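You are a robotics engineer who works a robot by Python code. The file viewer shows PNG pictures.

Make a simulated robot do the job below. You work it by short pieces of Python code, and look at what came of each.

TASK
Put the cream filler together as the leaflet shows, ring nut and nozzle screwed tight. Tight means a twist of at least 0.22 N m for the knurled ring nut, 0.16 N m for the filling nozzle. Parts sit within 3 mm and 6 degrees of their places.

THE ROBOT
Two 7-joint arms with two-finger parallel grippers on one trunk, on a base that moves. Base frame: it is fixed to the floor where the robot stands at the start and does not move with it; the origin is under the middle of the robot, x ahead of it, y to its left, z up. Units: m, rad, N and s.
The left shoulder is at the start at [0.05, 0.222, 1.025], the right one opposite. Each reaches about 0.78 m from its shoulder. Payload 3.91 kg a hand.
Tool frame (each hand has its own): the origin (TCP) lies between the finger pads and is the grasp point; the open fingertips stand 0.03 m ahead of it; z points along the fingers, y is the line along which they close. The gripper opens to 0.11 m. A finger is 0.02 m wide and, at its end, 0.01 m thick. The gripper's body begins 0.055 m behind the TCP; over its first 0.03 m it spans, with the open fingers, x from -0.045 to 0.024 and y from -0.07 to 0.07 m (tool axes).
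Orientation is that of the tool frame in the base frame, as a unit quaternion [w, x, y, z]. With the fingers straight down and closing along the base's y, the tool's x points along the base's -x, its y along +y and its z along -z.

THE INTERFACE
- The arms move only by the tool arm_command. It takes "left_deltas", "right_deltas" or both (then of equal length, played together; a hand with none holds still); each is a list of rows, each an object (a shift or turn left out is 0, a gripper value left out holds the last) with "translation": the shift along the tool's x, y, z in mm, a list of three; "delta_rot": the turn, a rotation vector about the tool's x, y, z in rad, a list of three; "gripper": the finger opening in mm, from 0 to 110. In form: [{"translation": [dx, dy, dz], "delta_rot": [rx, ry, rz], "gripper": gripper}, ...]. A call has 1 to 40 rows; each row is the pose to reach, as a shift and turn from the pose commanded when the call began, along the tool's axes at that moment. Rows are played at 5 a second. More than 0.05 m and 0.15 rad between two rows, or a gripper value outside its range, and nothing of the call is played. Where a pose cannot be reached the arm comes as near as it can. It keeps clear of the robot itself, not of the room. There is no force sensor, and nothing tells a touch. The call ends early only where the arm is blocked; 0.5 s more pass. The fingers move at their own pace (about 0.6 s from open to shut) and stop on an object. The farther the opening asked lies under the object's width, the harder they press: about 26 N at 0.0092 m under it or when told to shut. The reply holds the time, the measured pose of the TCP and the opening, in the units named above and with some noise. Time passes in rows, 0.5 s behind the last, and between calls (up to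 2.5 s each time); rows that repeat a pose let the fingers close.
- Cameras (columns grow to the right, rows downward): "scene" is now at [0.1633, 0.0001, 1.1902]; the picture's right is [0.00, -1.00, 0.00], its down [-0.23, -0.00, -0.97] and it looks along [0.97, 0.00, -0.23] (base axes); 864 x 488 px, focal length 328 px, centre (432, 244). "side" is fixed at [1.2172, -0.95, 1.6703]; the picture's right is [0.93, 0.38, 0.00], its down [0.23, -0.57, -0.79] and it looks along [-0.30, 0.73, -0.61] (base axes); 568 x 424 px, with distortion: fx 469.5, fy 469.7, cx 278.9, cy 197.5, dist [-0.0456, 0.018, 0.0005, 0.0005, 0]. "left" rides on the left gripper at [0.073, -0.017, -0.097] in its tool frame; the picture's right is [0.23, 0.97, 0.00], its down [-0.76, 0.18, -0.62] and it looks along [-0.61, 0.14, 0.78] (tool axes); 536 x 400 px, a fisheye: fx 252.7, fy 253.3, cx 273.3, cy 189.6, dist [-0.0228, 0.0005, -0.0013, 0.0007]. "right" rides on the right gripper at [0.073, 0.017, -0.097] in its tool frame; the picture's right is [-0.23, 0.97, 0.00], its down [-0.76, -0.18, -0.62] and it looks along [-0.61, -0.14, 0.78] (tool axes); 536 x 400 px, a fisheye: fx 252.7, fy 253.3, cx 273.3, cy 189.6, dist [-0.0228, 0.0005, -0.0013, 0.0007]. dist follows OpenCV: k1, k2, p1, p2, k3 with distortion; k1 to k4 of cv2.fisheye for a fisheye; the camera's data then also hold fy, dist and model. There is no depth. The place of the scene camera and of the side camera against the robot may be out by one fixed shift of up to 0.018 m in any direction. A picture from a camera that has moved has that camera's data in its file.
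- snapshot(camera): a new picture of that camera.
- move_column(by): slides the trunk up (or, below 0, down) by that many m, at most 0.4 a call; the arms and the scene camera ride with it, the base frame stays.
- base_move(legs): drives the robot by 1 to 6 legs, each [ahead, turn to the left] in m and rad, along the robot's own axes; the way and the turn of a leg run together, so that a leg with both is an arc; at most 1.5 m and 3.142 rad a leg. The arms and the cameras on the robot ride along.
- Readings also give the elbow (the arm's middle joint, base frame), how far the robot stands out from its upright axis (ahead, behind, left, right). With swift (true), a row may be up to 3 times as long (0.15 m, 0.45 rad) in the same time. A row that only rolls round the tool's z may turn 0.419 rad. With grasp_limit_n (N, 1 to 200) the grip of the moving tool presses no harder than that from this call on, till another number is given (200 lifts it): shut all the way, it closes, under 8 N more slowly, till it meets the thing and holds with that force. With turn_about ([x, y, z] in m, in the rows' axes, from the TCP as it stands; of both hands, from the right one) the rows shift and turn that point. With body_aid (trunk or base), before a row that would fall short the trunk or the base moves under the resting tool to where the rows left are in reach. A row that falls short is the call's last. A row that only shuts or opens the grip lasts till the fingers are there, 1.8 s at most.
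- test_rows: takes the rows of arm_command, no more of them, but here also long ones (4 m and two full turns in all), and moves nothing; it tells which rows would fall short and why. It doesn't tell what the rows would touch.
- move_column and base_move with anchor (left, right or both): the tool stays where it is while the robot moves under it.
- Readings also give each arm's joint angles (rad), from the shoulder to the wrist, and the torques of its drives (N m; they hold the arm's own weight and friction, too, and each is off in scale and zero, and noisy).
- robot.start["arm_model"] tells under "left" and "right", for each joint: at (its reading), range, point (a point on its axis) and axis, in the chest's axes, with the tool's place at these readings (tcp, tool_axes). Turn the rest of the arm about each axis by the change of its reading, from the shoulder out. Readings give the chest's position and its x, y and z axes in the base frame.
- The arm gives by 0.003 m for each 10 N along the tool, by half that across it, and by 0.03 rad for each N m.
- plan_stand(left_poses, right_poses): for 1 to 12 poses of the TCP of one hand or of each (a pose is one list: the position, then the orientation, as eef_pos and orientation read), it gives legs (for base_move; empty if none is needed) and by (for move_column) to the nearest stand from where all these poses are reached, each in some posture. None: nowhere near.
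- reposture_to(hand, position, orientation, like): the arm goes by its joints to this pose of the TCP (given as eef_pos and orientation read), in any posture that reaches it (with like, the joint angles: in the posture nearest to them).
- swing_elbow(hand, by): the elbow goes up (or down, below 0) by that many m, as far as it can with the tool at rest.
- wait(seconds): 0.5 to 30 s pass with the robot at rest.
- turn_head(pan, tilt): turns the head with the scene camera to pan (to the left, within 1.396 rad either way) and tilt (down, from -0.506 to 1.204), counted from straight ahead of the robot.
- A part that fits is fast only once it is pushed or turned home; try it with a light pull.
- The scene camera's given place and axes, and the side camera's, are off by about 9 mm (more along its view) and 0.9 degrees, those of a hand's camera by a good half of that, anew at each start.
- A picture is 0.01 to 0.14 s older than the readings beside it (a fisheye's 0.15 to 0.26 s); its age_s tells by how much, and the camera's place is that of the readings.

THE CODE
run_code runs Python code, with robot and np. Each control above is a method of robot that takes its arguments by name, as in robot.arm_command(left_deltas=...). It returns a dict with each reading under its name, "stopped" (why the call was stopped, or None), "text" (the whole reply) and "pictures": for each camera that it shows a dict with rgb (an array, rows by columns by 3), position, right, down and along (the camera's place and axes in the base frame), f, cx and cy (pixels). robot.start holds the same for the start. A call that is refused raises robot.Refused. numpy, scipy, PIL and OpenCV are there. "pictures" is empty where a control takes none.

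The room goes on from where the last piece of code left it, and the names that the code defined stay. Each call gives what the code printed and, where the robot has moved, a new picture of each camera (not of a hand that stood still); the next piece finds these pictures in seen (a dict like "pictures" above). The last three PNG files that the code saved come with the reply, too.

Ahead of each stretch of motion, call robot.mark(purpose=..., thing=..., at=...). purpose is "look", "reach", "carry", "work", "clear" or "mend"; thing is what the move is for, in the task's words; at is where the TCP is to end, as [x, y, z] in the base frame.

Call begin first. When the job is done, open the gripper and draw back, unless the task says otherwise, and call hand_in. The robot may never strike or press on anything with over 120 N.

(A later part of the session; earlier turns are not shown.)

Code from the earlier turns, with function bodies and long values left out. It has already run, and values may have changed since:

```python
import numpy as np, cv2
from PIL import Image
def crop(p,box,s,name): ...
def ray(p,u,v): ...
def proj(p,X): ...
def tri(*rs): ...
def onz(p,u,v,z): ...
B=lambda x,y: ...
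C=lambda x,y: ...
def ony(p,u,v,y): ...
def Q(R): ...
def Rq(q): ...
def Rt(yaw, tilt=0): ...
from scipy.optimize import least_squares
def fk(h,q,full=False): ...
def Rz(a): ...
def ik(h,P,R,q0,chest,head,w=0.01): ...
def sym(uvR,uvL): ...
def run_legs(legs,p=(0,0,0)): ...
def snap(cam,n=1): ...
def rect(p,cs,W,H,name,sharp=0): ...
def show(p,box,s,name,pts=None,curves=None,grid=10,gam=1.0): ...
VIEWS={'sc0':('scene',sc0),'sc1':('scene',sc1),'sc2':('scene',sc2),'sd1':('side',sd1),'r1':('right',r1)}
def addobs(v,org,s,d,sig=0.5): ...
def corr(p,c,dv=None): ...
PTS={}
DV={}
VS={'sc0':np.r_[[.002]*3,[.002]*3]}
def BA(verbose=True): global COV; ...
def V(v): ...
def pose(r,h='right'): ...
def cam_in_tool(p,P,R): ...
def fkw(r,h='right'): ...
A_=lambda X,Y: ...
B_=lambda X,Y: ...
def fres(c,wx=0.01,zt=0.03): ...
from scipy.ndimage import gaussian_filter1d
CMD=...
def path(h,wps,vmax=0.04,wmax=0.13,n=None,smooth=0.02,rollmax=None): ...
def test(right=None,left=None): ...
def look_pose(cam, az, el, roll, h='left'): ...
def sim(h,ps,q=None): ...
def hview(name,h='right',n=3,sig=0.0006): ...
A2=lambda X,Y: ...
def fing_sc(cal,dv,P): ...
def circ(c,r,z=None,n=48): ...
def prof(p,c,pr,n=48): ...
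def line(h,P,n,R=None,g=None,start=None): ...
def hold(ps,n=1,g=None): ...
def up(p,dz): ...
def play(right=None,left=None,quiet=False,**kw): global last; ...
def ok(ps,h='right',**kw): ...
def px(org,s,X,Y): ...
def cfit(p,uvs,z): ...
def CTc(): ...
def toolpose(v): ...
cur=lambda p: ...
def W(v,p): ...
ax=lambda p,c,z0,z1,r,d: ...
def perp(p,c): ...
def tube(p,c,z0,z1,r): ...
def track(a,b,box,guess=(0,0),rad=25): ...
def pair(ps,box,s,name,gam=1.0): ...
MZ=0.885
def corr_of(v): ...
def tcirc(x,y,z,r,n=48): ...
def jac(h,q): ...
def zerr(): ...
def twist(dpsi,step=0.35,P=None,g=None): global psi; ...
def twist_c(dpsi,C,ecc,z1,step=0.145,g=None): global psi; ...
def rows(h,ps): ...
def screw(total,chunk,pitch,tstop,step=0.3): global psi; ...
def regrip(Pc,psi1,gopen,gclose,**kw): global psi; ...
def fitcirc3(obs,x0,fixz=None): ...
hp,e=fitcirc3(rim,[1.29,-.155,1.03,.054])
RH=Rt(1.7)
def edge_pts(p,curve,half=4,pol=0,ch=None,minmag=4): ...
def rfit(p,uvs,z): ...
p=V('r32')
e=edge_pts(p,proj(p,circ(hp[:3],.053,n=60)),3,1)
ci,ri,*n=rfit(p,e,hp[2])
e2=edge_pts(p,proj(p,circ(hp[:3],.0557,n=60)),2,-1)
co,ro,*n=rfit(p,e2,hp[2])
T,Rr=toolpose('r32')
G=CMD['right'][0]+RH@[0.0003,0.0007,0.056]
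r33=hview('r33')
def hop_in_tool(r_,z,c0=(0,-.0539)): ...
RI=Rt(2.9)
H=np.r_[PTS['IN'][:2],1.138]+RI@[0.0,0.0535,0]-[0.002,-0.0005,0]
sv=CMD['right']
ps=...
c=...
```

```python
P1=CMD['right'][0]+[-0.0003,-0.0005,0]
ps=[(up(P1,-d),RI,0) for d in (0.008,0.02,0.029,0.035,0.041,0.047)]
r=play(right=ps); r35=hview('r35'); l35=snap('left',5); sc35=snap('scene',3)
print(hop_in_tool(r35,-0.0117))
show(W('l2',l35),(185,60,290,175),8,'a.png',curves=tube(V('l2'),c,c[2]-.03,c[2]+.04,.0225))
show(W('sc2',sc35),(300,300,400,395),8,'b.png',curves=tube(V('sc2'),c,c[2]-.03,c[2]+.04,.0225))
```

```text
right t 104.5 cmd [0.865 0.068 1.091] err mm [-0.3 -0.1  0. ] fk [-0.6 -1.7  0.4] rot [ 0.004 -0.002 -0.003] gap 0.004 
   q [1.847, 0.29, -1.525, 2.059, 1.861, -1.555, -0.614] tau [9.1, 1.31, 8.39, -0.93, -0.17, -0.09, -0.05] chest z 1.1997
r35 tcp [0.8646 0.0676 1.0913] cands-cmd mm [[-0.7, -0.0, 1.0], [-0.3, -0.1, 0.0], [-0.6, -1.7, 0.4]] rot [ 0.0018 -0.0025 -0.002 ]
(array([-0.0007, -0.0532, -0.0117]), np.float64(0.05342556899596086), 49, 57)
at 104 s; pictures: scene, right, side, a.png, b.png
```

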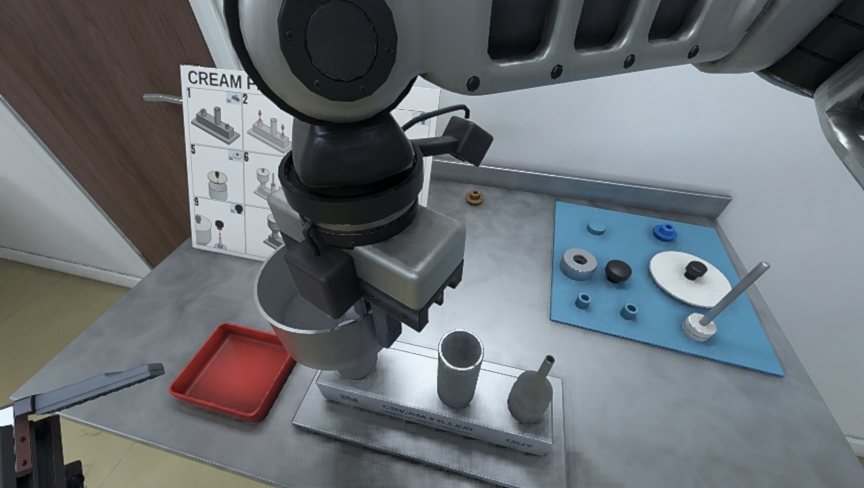

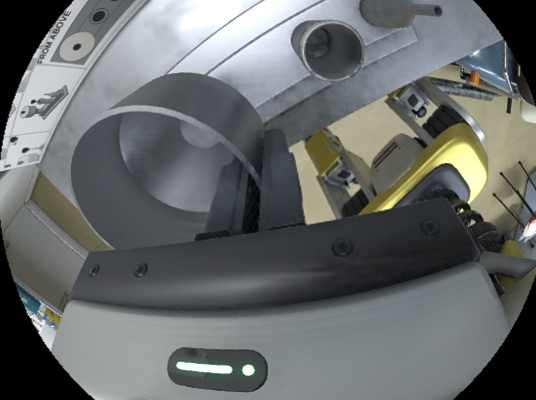

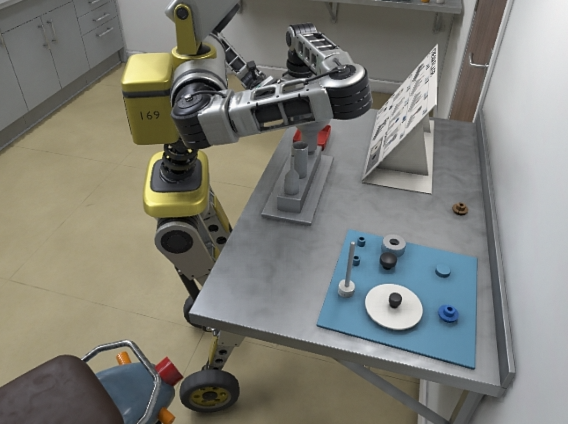

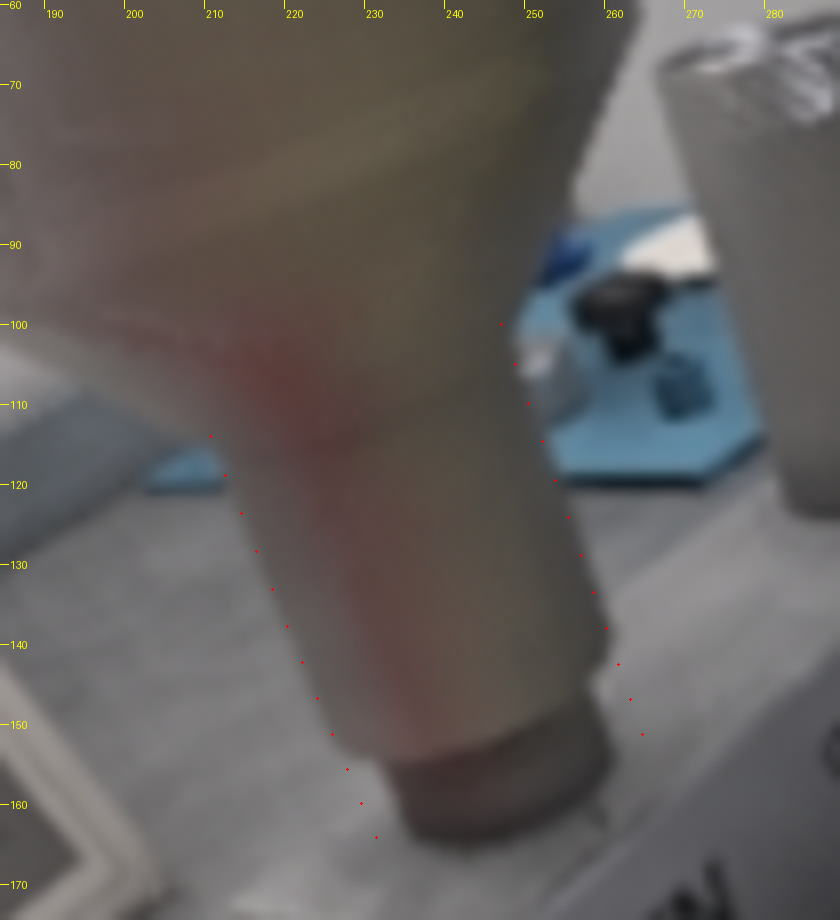

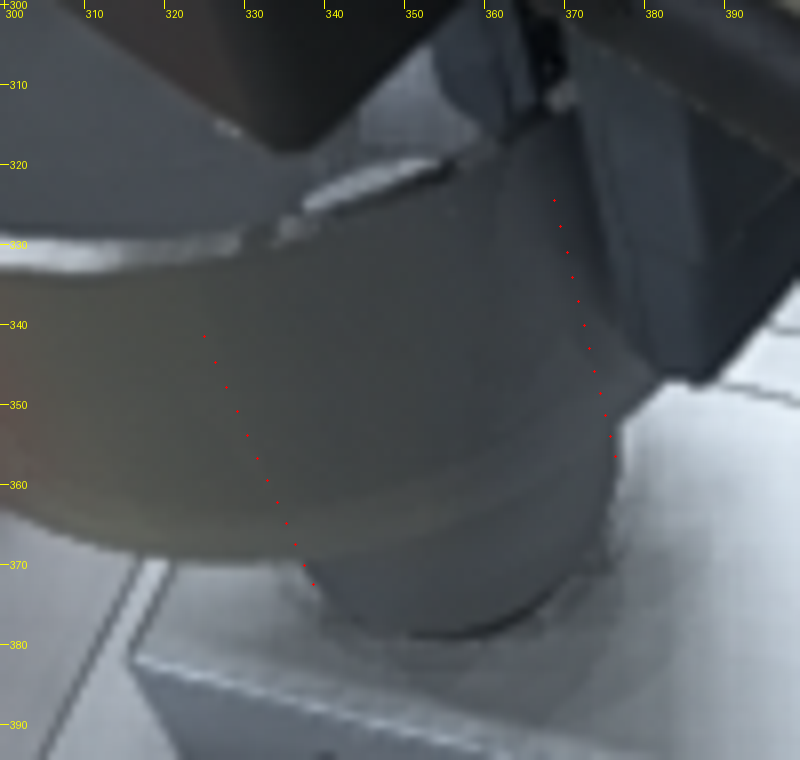

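```python
P2=CMD['right'][0].copy()
robot.mark(purpose="work",thing="push the hopper home",at=[P2[0],P2[1],1.076])
ps=[(up(P2,-d),RI,0) for d in (0.005,0.010,0.014,0.017)]
r=play(right=ps); r36=hview('r36'); l36=snap('left',5)
print(hop_in_tool(r36,-0.0117), track(l35,l36,(235,55,270,90),(4,12),10), proj(V('l2'),[up(c,.08),up(c,.07)]))
show(W('l2',l36),(185,60,290,180),8,'a.png',curves=tube(V('l2'),c,c[2]-.03,c[2]+.04,.0225)+[proj(V('l2'),circ(c,.0225,.9373))])
```

```text
right t 105.4 cmd [0.865 0.068 1.074] err mm [-0.   0.6  1.8] fk [ 0.2 -0.8  2.2] rot [ 0.006 -0.003 -0.003] gap 0.004 
   q [1.826, 0.288, -1.562, 2.073, 1.822, -1.524, -0.607] tau [8.22, 1.44, 6.69, -0.56, -0.37, 0.34, -0.04] chest z 1.2008
r36 tcp [0.865  0.0676 1.0756] cands-cmd mm [[-0.3, -1.5, 2.5], [-0.0, 0.6, 1.8], [0.2, -0.8, 2.2]] rot [ 0.0018 -0.0023 -0.0022]
(array([-0.0007, -0.0532, -0.0117]), np.float64(0.053449857369140576), 49, 59) (array([6.1818, 8.818 ]), 0.7347007989883423) [[217.1872  75.3007]
 [220.1399  83.3003]]
at 105 s; pictures: scene, right, side, a.png
```

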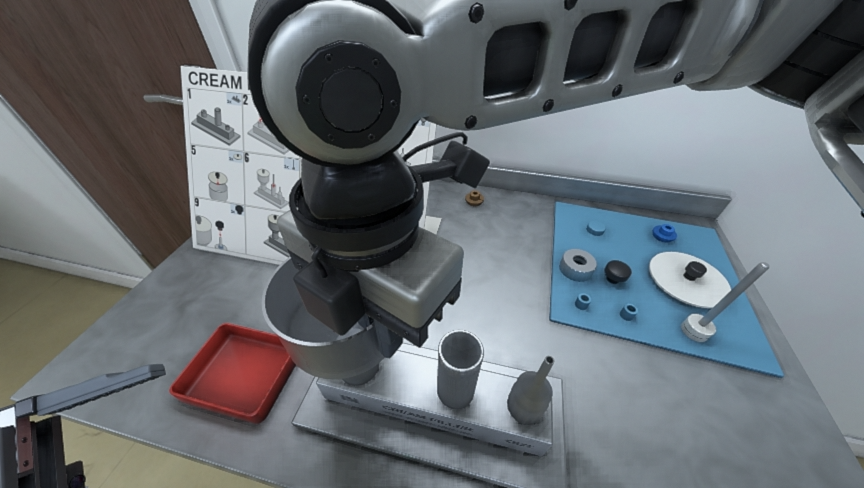

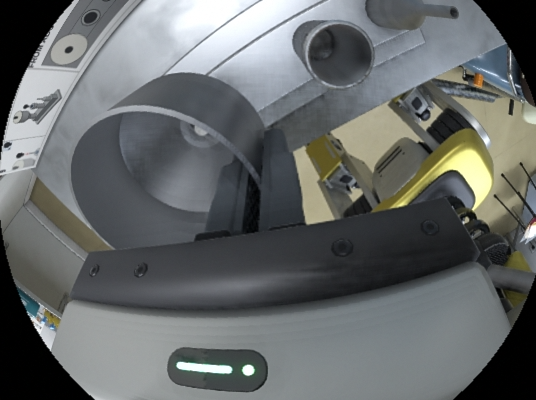

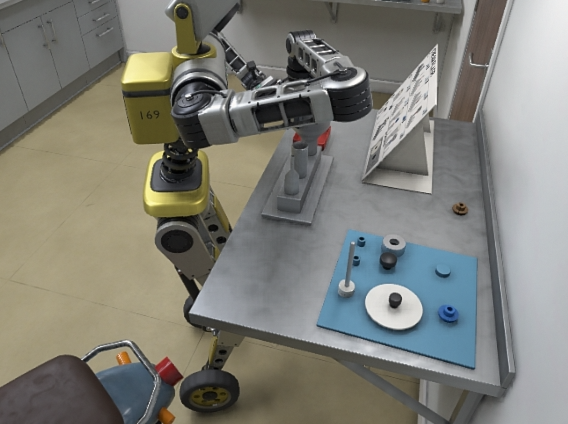

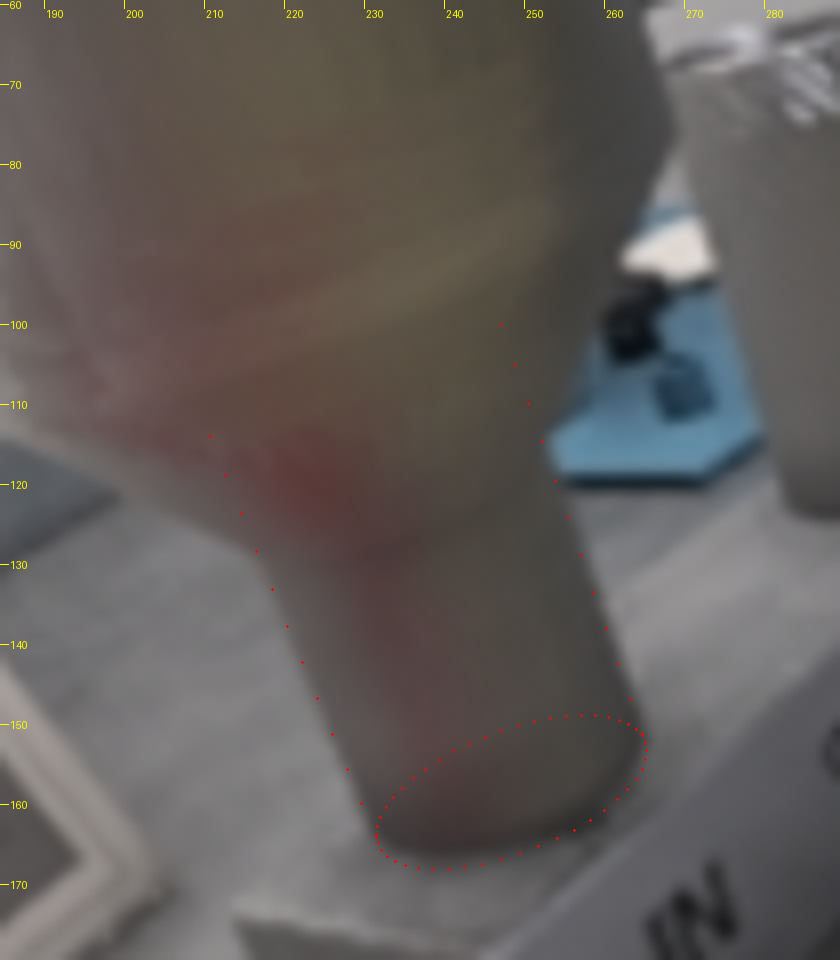

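```python
r=play(right=[(up(P2,-0.019),RI,0),(up(P2,-0.021),RI,0)]); r37=hview('r37'); l37=snap('left',5)
print(hop_in_tool(r37,-0.0117))
def trk(a,b,boxes):
    for bx in boxes: print(bx,*track(a,b,bx,(0,0),7))
HB=[(205,118,226,138),(245,102,262,124),(226,150,270,174),(320,95,365,135)]
trk(l36,l37,HB)
pair([l36,l37],(205,105,275,180),9,'a.png')
```

```text
right t 106.0 cmd [0.865 0.068 1.07 ] err mm [-0.3  0.1  5.6] fk [ 0.1 -1.2  6.4] rot [ 0.005 -0.005 -0.003] gap 0.004 
   q [1.826, 0.29, -1.562, 2.077, 1.817, -1.522, -0.606] tau [6.29, 0.85, 4.03, -0.43, -0.39, 0.49, 0.01] chest z 1.201
r37 tcp [0.8648 0.067  1.0761] cands-cmd mm [[-0.6, -1.8, 6.2], [-0.3, 0.1, 5.6], [0.1, -1.2, 6.4]] rot [ 0.0059 -0.0042 -0.0013]
(array([-0.0007, -0.0533, -0.0117]), np.float64(0.053428597916434825), 49, 59)
(205, 118, 226, 138) [-0.1753  1.2523] 0.9895502924919128
(245, 102, 262, 124) [0.1475 0.0521] 0.9838886260986328
(226, 150, 270, 174) [-0.1759  0.5137] 0.9834759831428528
(320, 95, 365, 135) [-0.1475 -0.1007] 0.9953457117080688
at 106 s; pictures: scene, side, a.png
```

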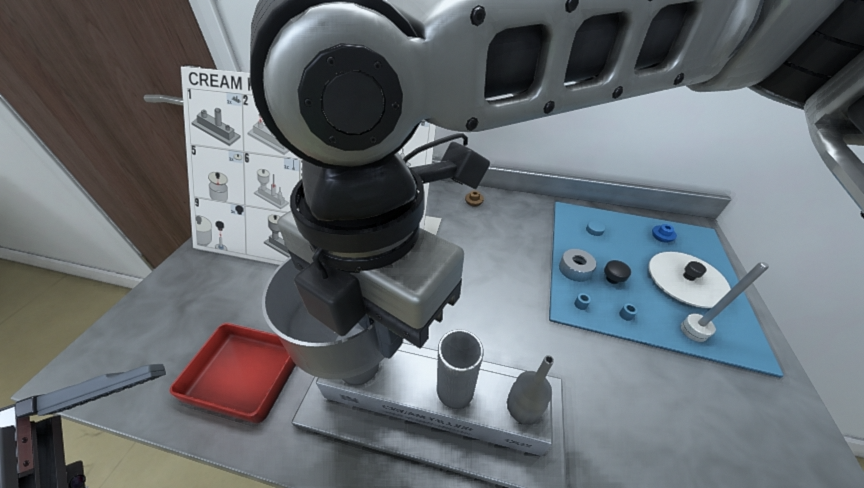

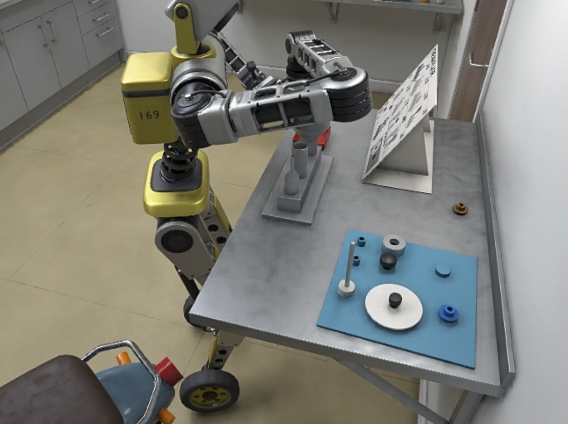

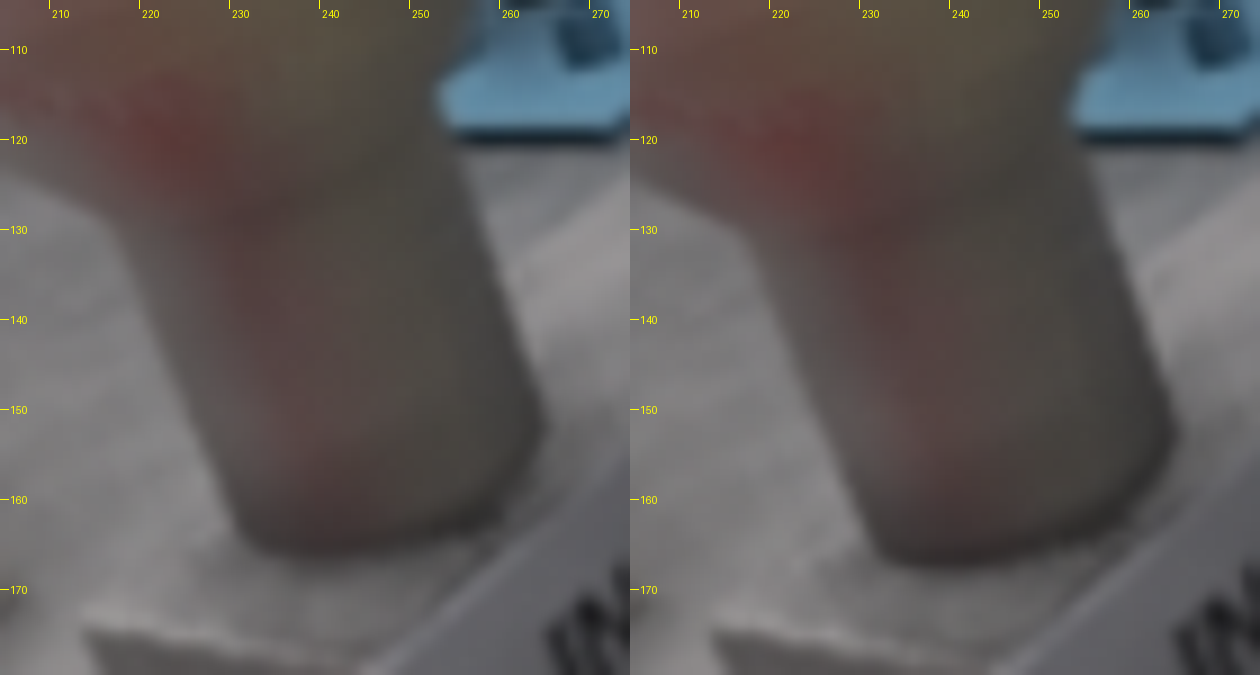

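```python
r=play(right=[(up(P2,-0.016),RI,0),(up(P2,-0.0125),RI,0)]); r38=hview('r38'); l38=snap('left',5)
print(hop_in_tool(r38,-0.0117)); trk(l37,l38,HB)
pair([l37,l38],(205,105,275,180),9,'a.png')
```

```text
right t 106.8 cmd [0.865  0.068  1.0785] err mm [-0.3 -1.   0.5] fk [-0.  -1.1  0.1] rot [-0.    -0.002 -0.003] gap 0.004 
   q [1.829, 0.288, -1.555, 2.072, 1.829, -1.531, -0.607] tau [9.63, 1.4, 8.75, -0.85, -0.06, -0.09, -0.05] chest z 1.2006
r38 tcp [0.865  0.0676 1.0789] cands-cmd mm [[0.4, 0.3, 1.1], [-0.3, -1.0, 0.5], [-0.0, -1.1, 0.1]] rot [ 0.0028 -0.0024 -0.0021]
(array([-0.0007, -0.0532, -0.0117]), np.float64(0.05344096579965186), 50, 59)
(205, 118, 226, 138) [-0.1799 -1.803 ] 0.9835557341575623
(245, 102, 262, 124) [ 0.0967 -0.1465] 0.9825959205627441
(226, 150, 270, 174) [ 0.3632 -0.7955] 0.9835299253463745
(320, 95, 365, 135) [ 0.0797 -0.0668] 0.9978731274604797
at 107 s; pictures: scene, right, side, a.png
```

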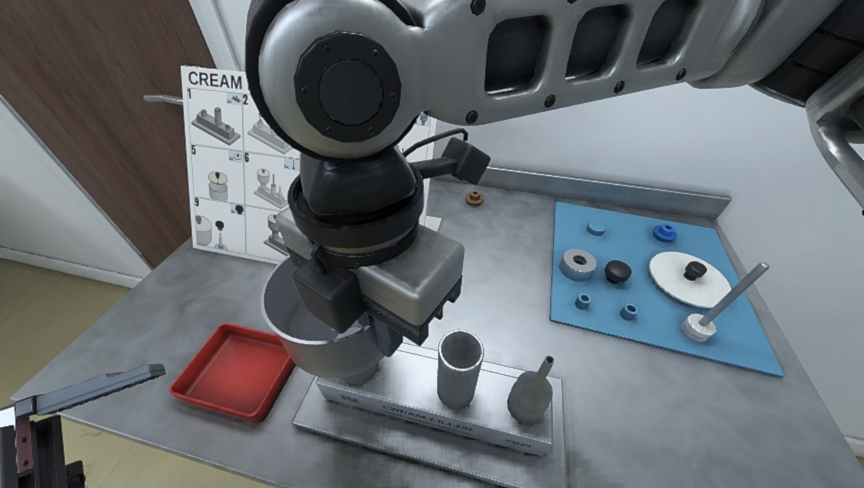

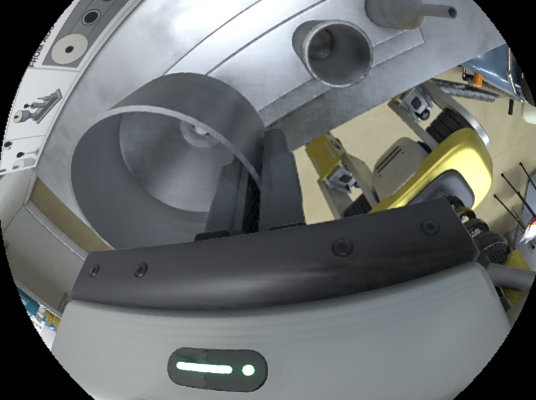

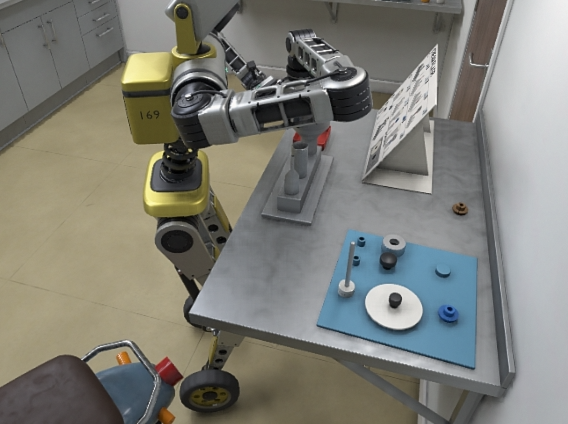

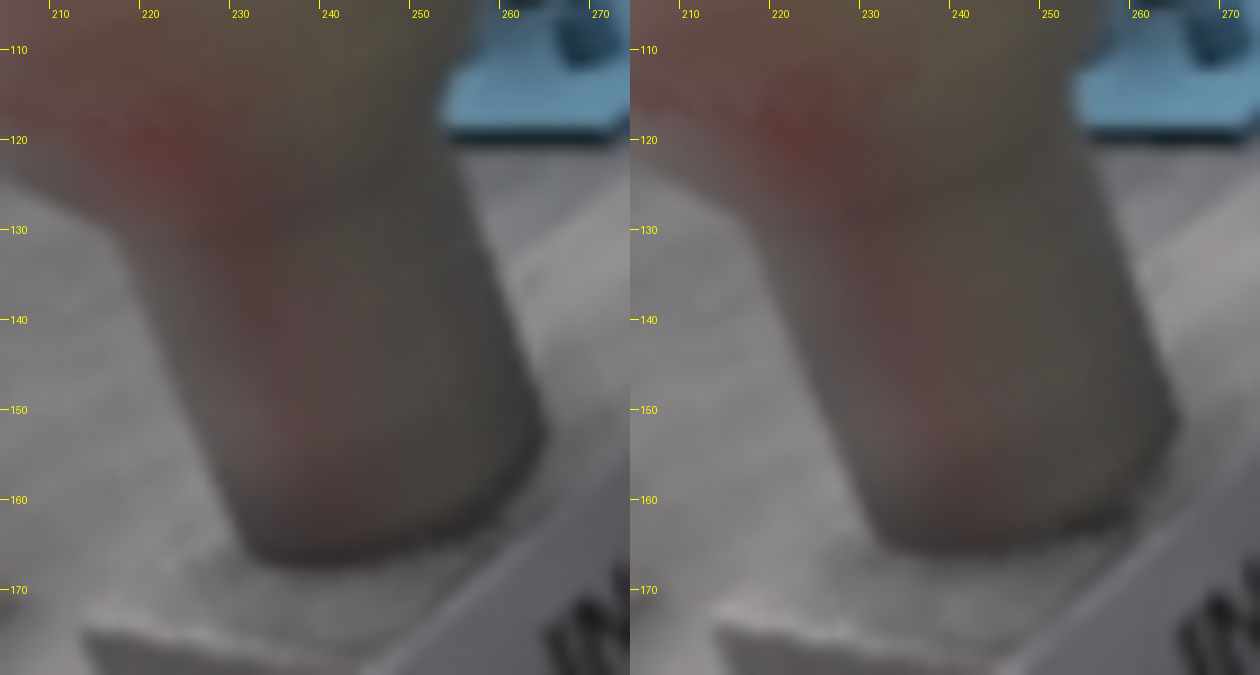

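```python
def circ3_img(p,x0,half=3,pol=0,fixr=None,n=90,it=2,minmag=4):
    x=np.array(x0,float)
    for _ in range(it):
        e=edge_pts(p,proj(p,circ(x[:3],x[3],n=n)),half,pol,minmag=minmag); e=e[np.isfinite(e).all(1)]
        def f(y):
            c=proj(p,circ(y[:3],y[3],n=720)); d=np.linalg.norm(c[None]-e[:,None],axis=2); i=d.argmin(1)
            t=c[(i+1)%720]-c[i-1]; t/=np.linalg.norm(t,axis=1)[:,None]; q=e-c[i]
            return np.r_[t[:,0]*q[:,1]-t[:,1]*q[:,0],(y[3]-fixr)*1e5]
        s=least_squares(f,x,x_scale=1e-3,loss='cauchy',f_scale=0.4,diff_step=None); x=s.x; half=2
    return x,int((np.abs(s.fun)<.5).sum()),len(e)
for nm in ('r34','r35','r36','r37','r38'):
    p=V(nm); c0,r0_,*n=rfit(p,edge_pts(p,proj(p,circ(PTS['bar']+[-.002,0,0],.0182,n=60)),5,1),PTS['bar'][2])
    x,a,b=circ3_img(p,np.r_[c0,.0185],2,1,.0185)
    print(nm,'cmd z',VIEWS[nm][1]['cmd'][2],'view z',round(VIEWS[nm][1]['tcp'][2],4),'barrel',x,a,b,'=> hand above barrel',round(VIEWS[nm][1]['tcp'][2]-x[2],4), 'r at nominal z',round(r0_,5))
def corner(l,g):
    return track(l36,l,(207,118,226,138),g,6)
print(corner(l35,(-5,-13)),corner(l37,(0,0)),corner(l38,(0,0)))
pt=c+[0.0225*.54,0.0225*.84,0]; print(proj(V('l2'),[[pt[0],pt[1],z] for z in (0.99,1.0)]))
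Image.fromarray(np.hstack([cv2.resize(l['rgb'][:90,130:290],None,fx=3,fy=3,interpolation=cv2.INTER_CUBIC) for l in (l36,l37,l38)])).save('a.png')
for l,g in ((l35,(-5,-13)),(l37,(0,0)),(l38,(0,0))): print(track(l36,l,(160,98,185,122),g,6), track(l36,l,(240,12,275,40),g,6))
```

```text
r34 cmd z 1.138 view z 1.1383 barrel [0.8902 0.0058 1.0274 0.0185] 91 90 => hand above barrel 0.1108 r at nominal z 0.01851
r35 cmd z 1.091 view z 1.0913 barrel [0.8903 0.0066 1.0263 0.0185] 90 90 => hand above barrel 0.065 r at nominal z 0.01837
r36 cmd z 1.074 view z 1.0756 barrel [0.8906 0.0066 1.0277 0.0185] 90 90 => hand above barrel 0.0479 r at nominal z 0.01857
r37 cmd z 1.07 view z 1.0761 barrel [0.8906 0.0065 1.0289 0.0185] 87 86 => hand above barrel 0.0472 r at nominal z 0.0187
r38 cmd z 1.0785 view z 1.0789 barrel [0.8908 0.0067 1.0294 0.0185] 86 86 => hand above barrel 0.0496 r at nominal z 0.01876
(array([ -5.8471, -18.5618]), 0.8700250387191772) (array([-0.1452,  1.2757]), 0.9892896413803101) (array([ 0.3877, -0.4979]), 0.9946001172065735)
[[216.2609 127.4935]
 [213.206  120.0051]]
(array([ 1, -7]), 0.5106526613235474) (array([ -3.9905, -11.6118]), 0.9841822981834412)
(array([-0.063 ,  0.0747]), 0.9978970885276794) (array([0.3105, 0.9227]), 0.9958186745643616)
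(array([-0.0009, -0.0399]), 0.9955027103424072) (array([ 0.0645, -0.6411]), 0.998047411441803)
at 107 s; pictures: a.png
```

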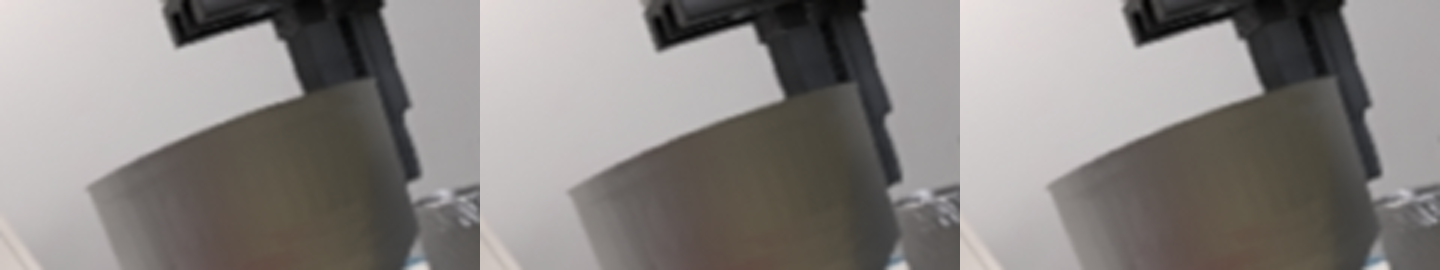

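```python
r=play(right=[(up(P2,-0.010),RI,0)]); r39=hview('r39'); l39=snap('left',5)
print(track(l38,l39,(240,12,275,40),(0,0),6),track(l38,l39,(207,116,226,136),(0,0),6))
print(jac('right',r['right_joint angles'])[2].round(3))
```

```text
right t 107.4 cmd [0.865 0.068 1.081] err mm [-0.7 -0.7  0. ] fk [-0.2 -1.   1. ] rot [-0.    -0.002 -0.003] gap 0.004 
   q [1.834, 0.288, -1.548, 2.07, 1.836, -1.536, -0.609] tau [9.91, 1.2, 8.74, -1.02, -0.07, -0.07, -0.05] chest z 1.2007
r39 tcp [0.8646 0.0673 1.0815] cands-cmd mm [[-0.7, -1.1, 1.2], [-0.7, -0.7, 0.0], [-0.2, -1.0, 1.0]] rot [ 0.0004 -0.0007 -0.0012]
(array([-0.6561, -2.4798]), 0.9954555034637451) (array([-0.2025, -0.9875]), 0.9933594465255737)
[ 0.241  0.057  0.272 -0.077 -0.001 -0.    -0.   ]
at 107 s; pictures: scene, side
```

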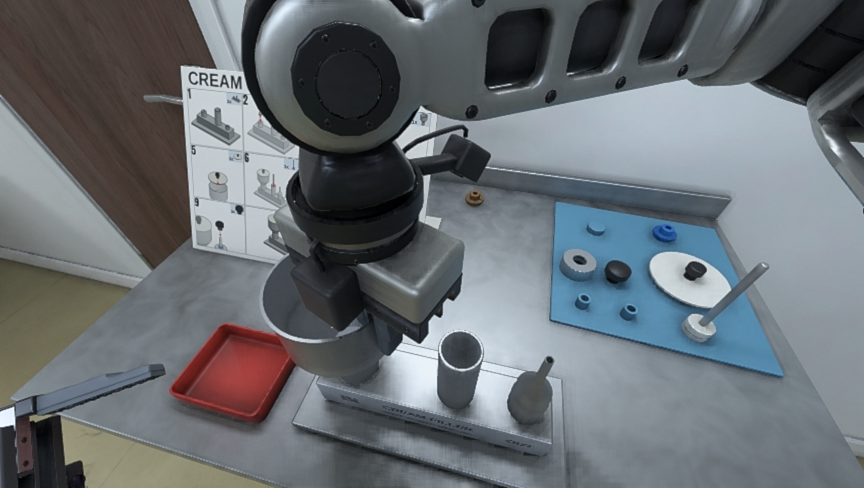

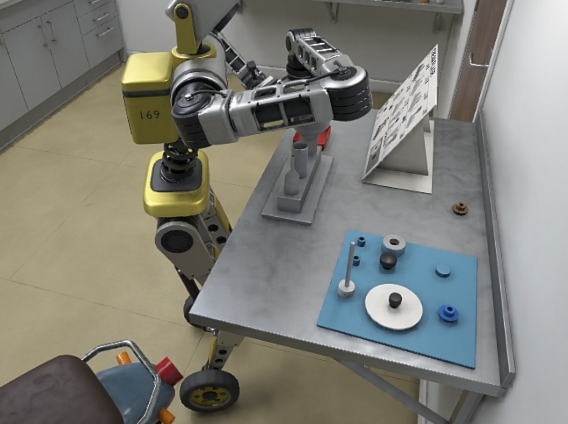

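```python
r=play(right=[(up(P2,-d),RI,0) for d in (0.015,0.020,0.024,0.0265)]); r40=hview('r40'); l40=snap('left',5)
print('vs 15N press',track(l37,l40,(240,12,275,40),(0,0),6),track(l37,l40,(207,118,226,138),(0,0),6),hop_in_tool(r40,-0.0117))
pair([l37,l40],(205,105,275,180),9,'a.png')
```

```text
right t 108.6 cmd [0.865  0.068  1.0645] err mm [-1.3 -0.9 10.8] fk [-2.3 -1.5 10.8] rot [ 0.009 -0.007 -0.001] gap 0.004 
   q [1.82, 0.288, -1.559, 2.079, 1.81, -1.525, -0.6] tau [4.13, -0.29, 0.84, -0.56, -0.73, 1.02, -0.09] chest z 1.2005
r40 tcp [0.8634 0.0665 1.0752] cands-cmd mm [[-1.4, -2.1, 10.6], [-1.3, -0.9, 10.8], [-2.3, -1.5, 10.8]] rot [ 0.0089 -0.0077 -0.003 ]
vs 15N press (array([0.0994, 0.1553]), 0.9985815286636353) (array([-0.4516,  0.213 ]), 0.9946776628494263) (array([-0.0007, -0.0533, -0.0117]), np.float64(0.05343006364488194), 49, 59)
at 109 s; pictures: scene, right, side, a.png
```

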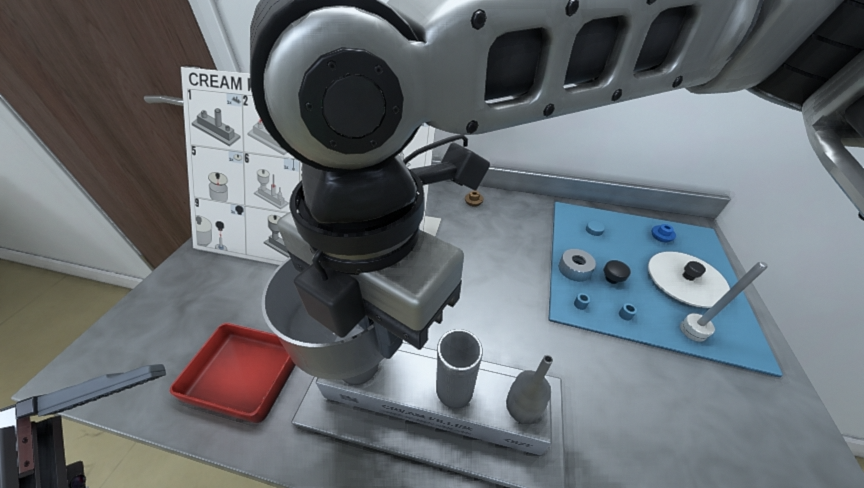

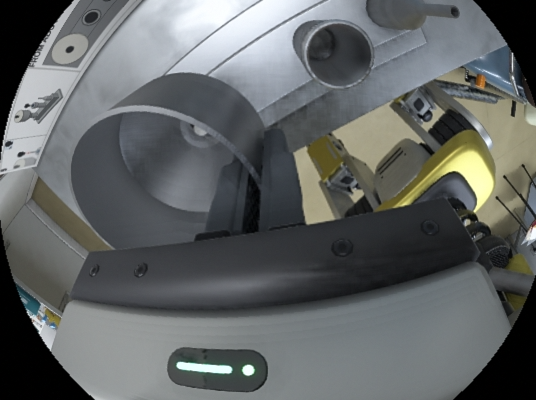

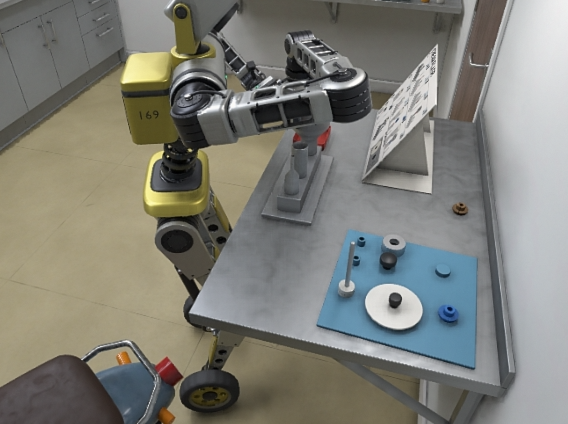

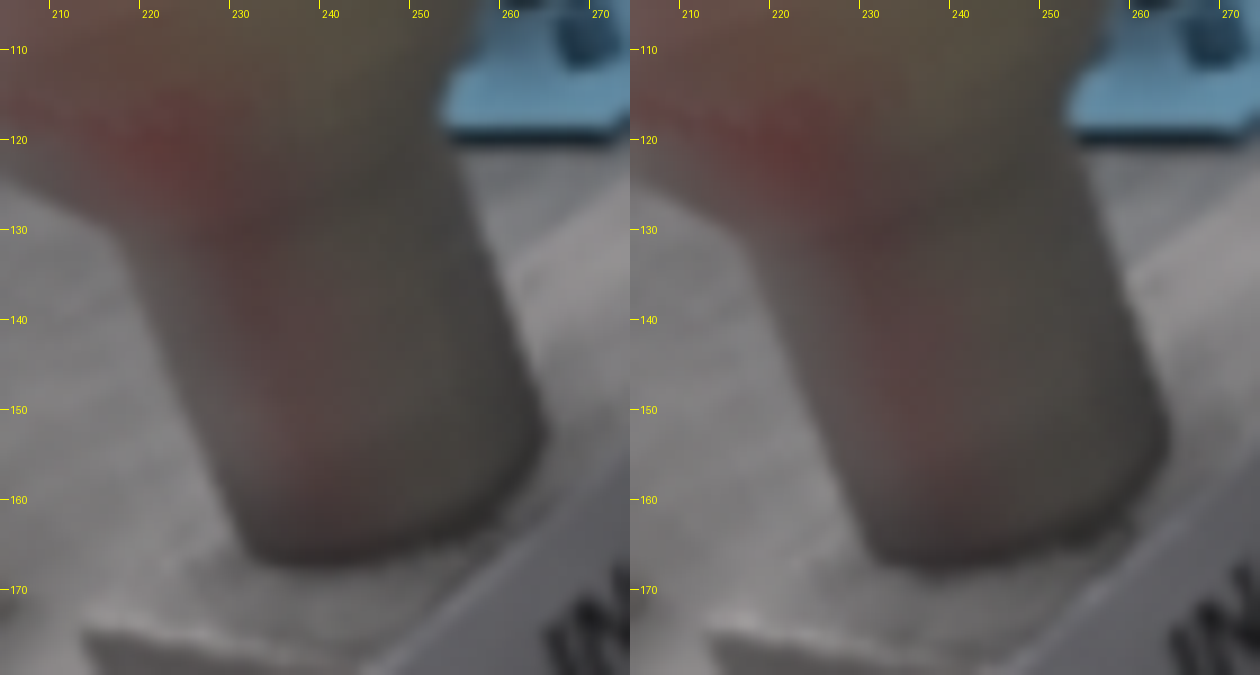

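```python
r=play(right=[(up(P2,-0.018),RI,0),(up(P2,-0.011),RI,0)]); l41=snap('left',5)
print('vs pressed',track(l40,l41,(240,12,275,40),(0,0),6),track(l40,l41,(207,118,226,138),(0,0),6))
```

```text
right t 109.4 cmd [0.865 0.068 1.08 ] err mm [ 0.3 -0.7 -0.1] fk [ 0.5 -0.   0.7] rot [ 0.002 -0.002 -0.001] gap 0.004 
   q [1.827, 0.29, -1.545, 2.068, 1.831, -1.539, -0.609] tau [9.58, 1.79, 8.5, -0.96, -0.17, -0.06, -0.04] chest z 1.2
vs pressed (array([-0.911 , -2.5879]), 0.9963303804397583) (array([ 0.3529, -2.1476]), 0.9909095764160156)
at 109 s; pictures: scene, right, side
```

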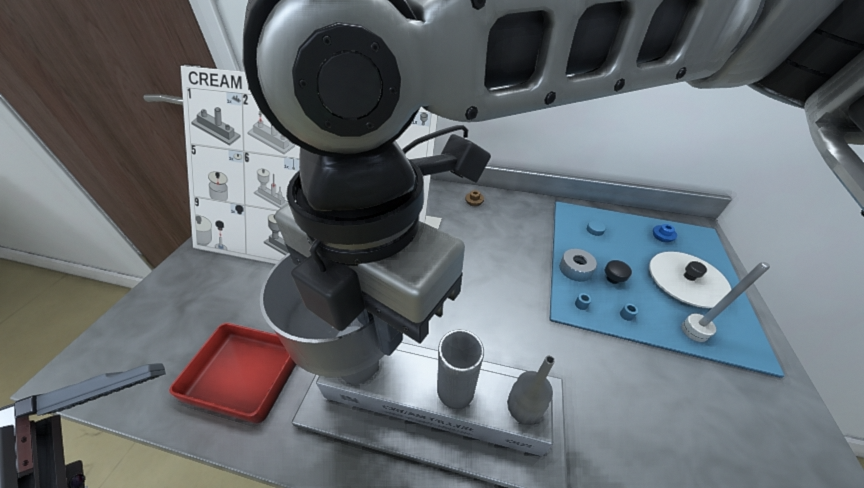

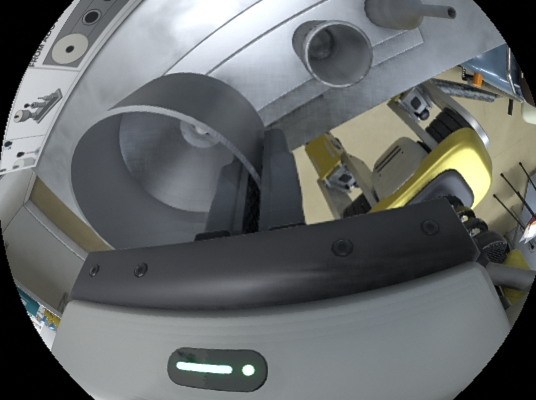

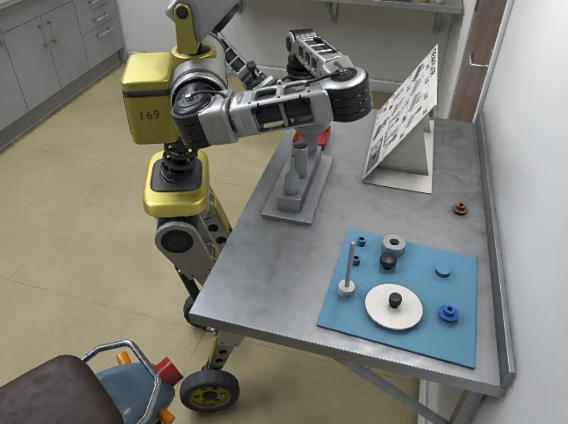

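```python
for v in ('r2','r8','r12'):
    p=V(v); 
    if v=='r8': continue
    x,a,b=circ3_img(p,[1.213,-0.2914,0.897,.058],5,-1,.058,minmag=15); print(v,x,a,b)
lc=np.array([1.213,-0.2914,MZ])
lidp=[(.058,.008),(.058,.012),(.006,.012),(.006,.025),(.011,.025),(.011,.037)]
show(V('sc2'),(640,240,740,315),10,'a.png',curves=prof(V('sc2'),lc,lidp,72))
show(V('r2'),(55,60,160,220),6,'b.png',curves=prof(V('r2'),lc,lidp,72)+prof(V('r2'),np.r_[PTS['rod'][:2],MZ],[(.017,0),(.017,.02),(.0048,.02),(.0048,.08)]))
show(V('sc0'),(488,215,540,275),16,'c.png',curves=prof(V('sc0'),lc,lidp,36)+prof(V('sc0'),np.r_[PTS['rod'][:2],MZ],[(.017,0),(.017,.02),(.0048,.1455)],24))
```

```text
r2 [ 1.2144 -0.2933  0.8964  0.058 ] 81 90
r12 [ 1.2126 -0.2925  0.8959  0.058 ] 70 69
at 109 s; pictures: a.png, b.png, c.png
```

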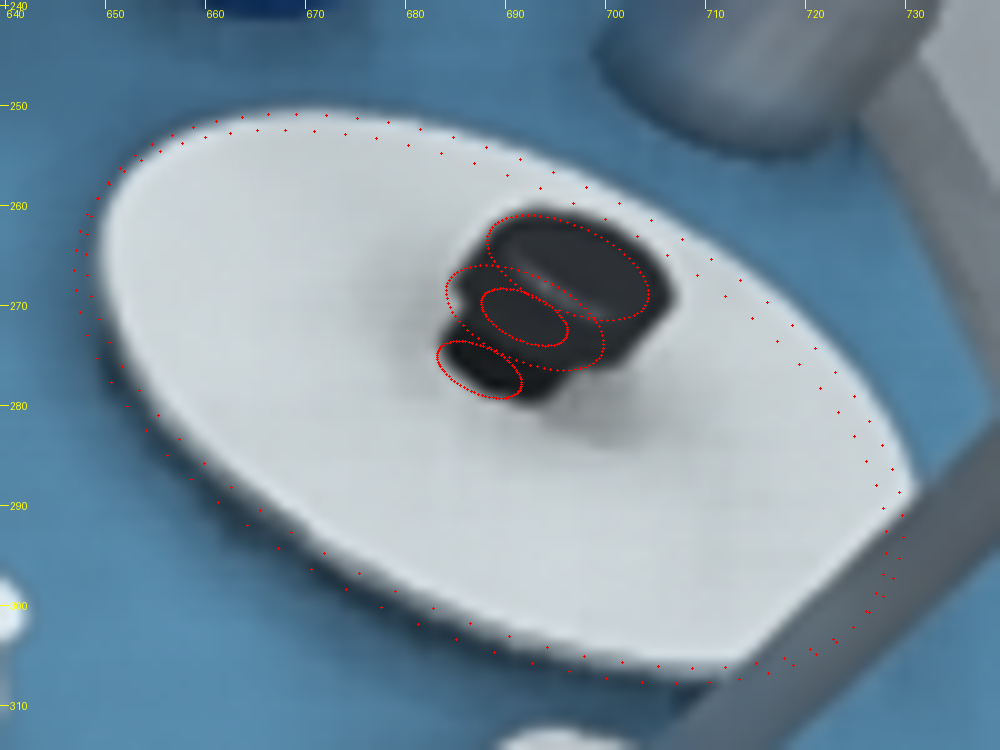

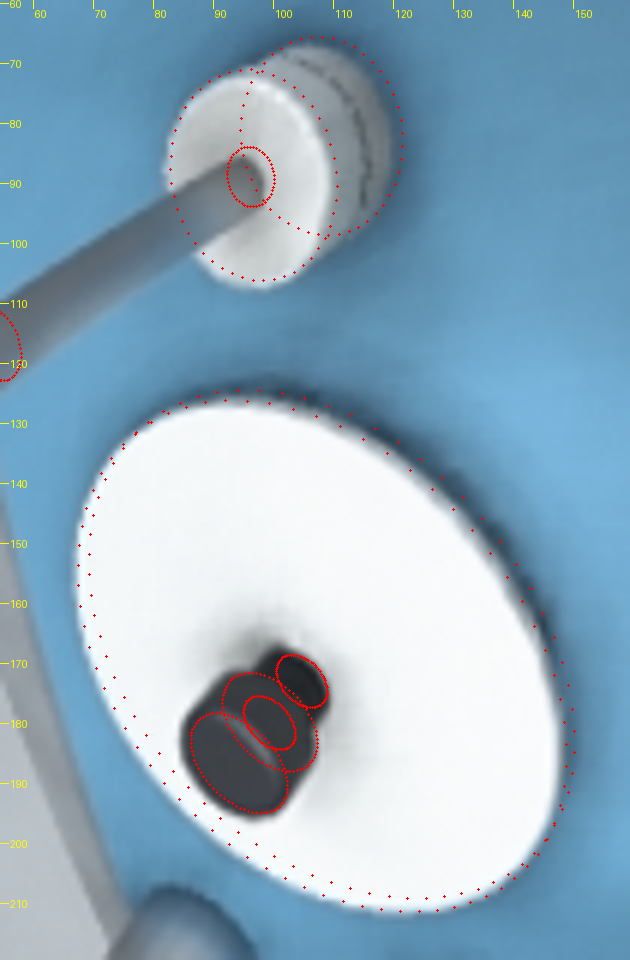

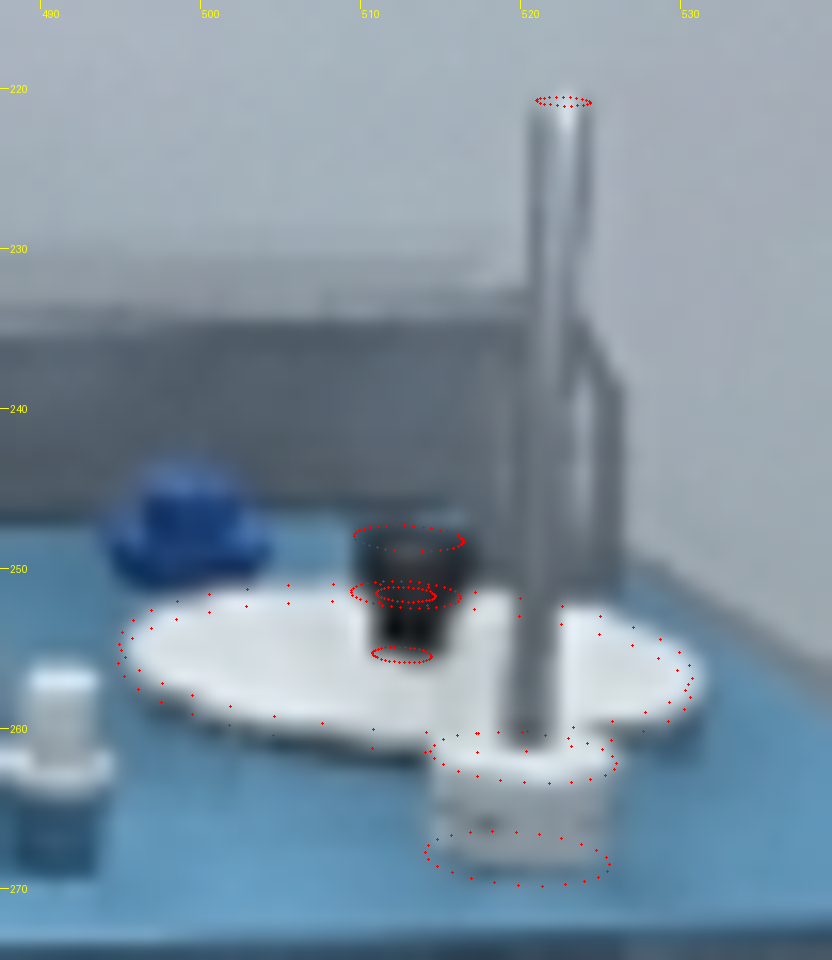

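```python
Pd=np.array([0.865,0.068,1.0742])
r=play(right=[(up(Pd,0.002),RI,0),(Pd,RI,0)],quiet=True)
robot.mark(purpose="clear",thing="hopper",at=[Pd[0],Pd[1],1.145])
r=play(right=[(Pd,RI,26)],quiet=True)
RLd=Rt(2.3); H=np.array([1.2140,-0.2930,0.975])
ps=path('right',[(up(Pd,0.08),RI,28),((1.05,-0.11,1.15),Rt(2.6),40),((1.205,-0.275,1.10),RLd,44),(up(H,0.04),RLd,44),(H,RLd,44)],smooth=0.012)
print(np.array([p[0] for p in ps]))
if ok(ps):
    robot.mark(purpose="reach",thing="hopper lid",at=[H[0],H[1],0.932])
    r=play(right=ps)
    r42=hview('r42'); l42=snap('left',5); sc42=snap('scene',4)
    lc=np.array([1.214,-0.293,MZ]); lidp=[(.058,.012),(.007,.012),(.012,.025),(.012,.037)]
    show(V('r42'),(150,0,400,230),5,'a.png',curves=prof(V('r42'),lc,lidp,72),pts=proj(V('r42'),[PTS[k] for k in PTS]))
    c=PTS['IN']
    show(W('l2',l42),(140,15,290,180),6,'b.png',curves=tube(V('l2'),c,.9373,.99,.0225)+tube(V('l2'),c,1.027,1.087,.0556)+[proj(V('l2'),circ(c,.0556,1.087,72)),proj(V('l2'),circ(c,.0225,.9373))])
    show(W('sc2',sc42),(255,225,410,395),6,'c.png',curves=[proj(V('sc2'),circ(c,r_,1.087,72)) for r_ in (.053,.0556)])
```

```text
[[ 0.865   0.068   1.0875]
 [ 0.865   0.068   1.1239]
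 [ 0.8729  0.0604  1.1526]
 [ 0.9005  0.0339  1.1534]
 [ 0.9291  0.0063  1.1527]
 [ 0.9578 -0.0213  1.1521]
 [ 0.9864 -0.0489  1.1514]
 [ 1.0151 -0.0764  1.1508]
 [ 1.0437 -0.104   1.1498]
 [ 1.0708 -0.1321  1.1433]
 [ 1.0974 -0.1604  1.1347]
 [ 1.124  -0.1887  1.1261]
 [ 1.1506 -0.217   1.1176]
 [ 1.1771 -0.2453  1.109 ]
 [ 1.2015 -0.2717  1.0975]
 [ 1.2089 -0.2828  1.0631]
 [ 1.2129 -0.2907  1.0244]
 [ 1.214  -0.293   0.9883]
 [ 1.214  -0.293   0.975 ]]
right t 114.9 cmd [ 1.214 -0.293  0.975] err mm [-0.5  0.8 -0.1] fk [-0.4 -0.2 -1. ] rot [-0.001 -0.002 -0.003] gap 0.0441 
   q [1.538, 1.36, -1.641, 1.506, 1.569, -1.466, -1.637] tau [6.98, 0.79, 7.92, 0.13, -0.06, -0.02, -0.11] chest z 1.1975
r42 tcp [ 1.2134 -0.2931  0.9742] cands-cmd mm [[-1.7, -0.9, -2.0], [-0.5, 0.8, -0.1], [-0.4, -0.2, -1.0]] rot [-0.0004 -0.0014 -0.0051]
at 115 s; pictures: scene, right, side, a.png, b.png, c.png
```

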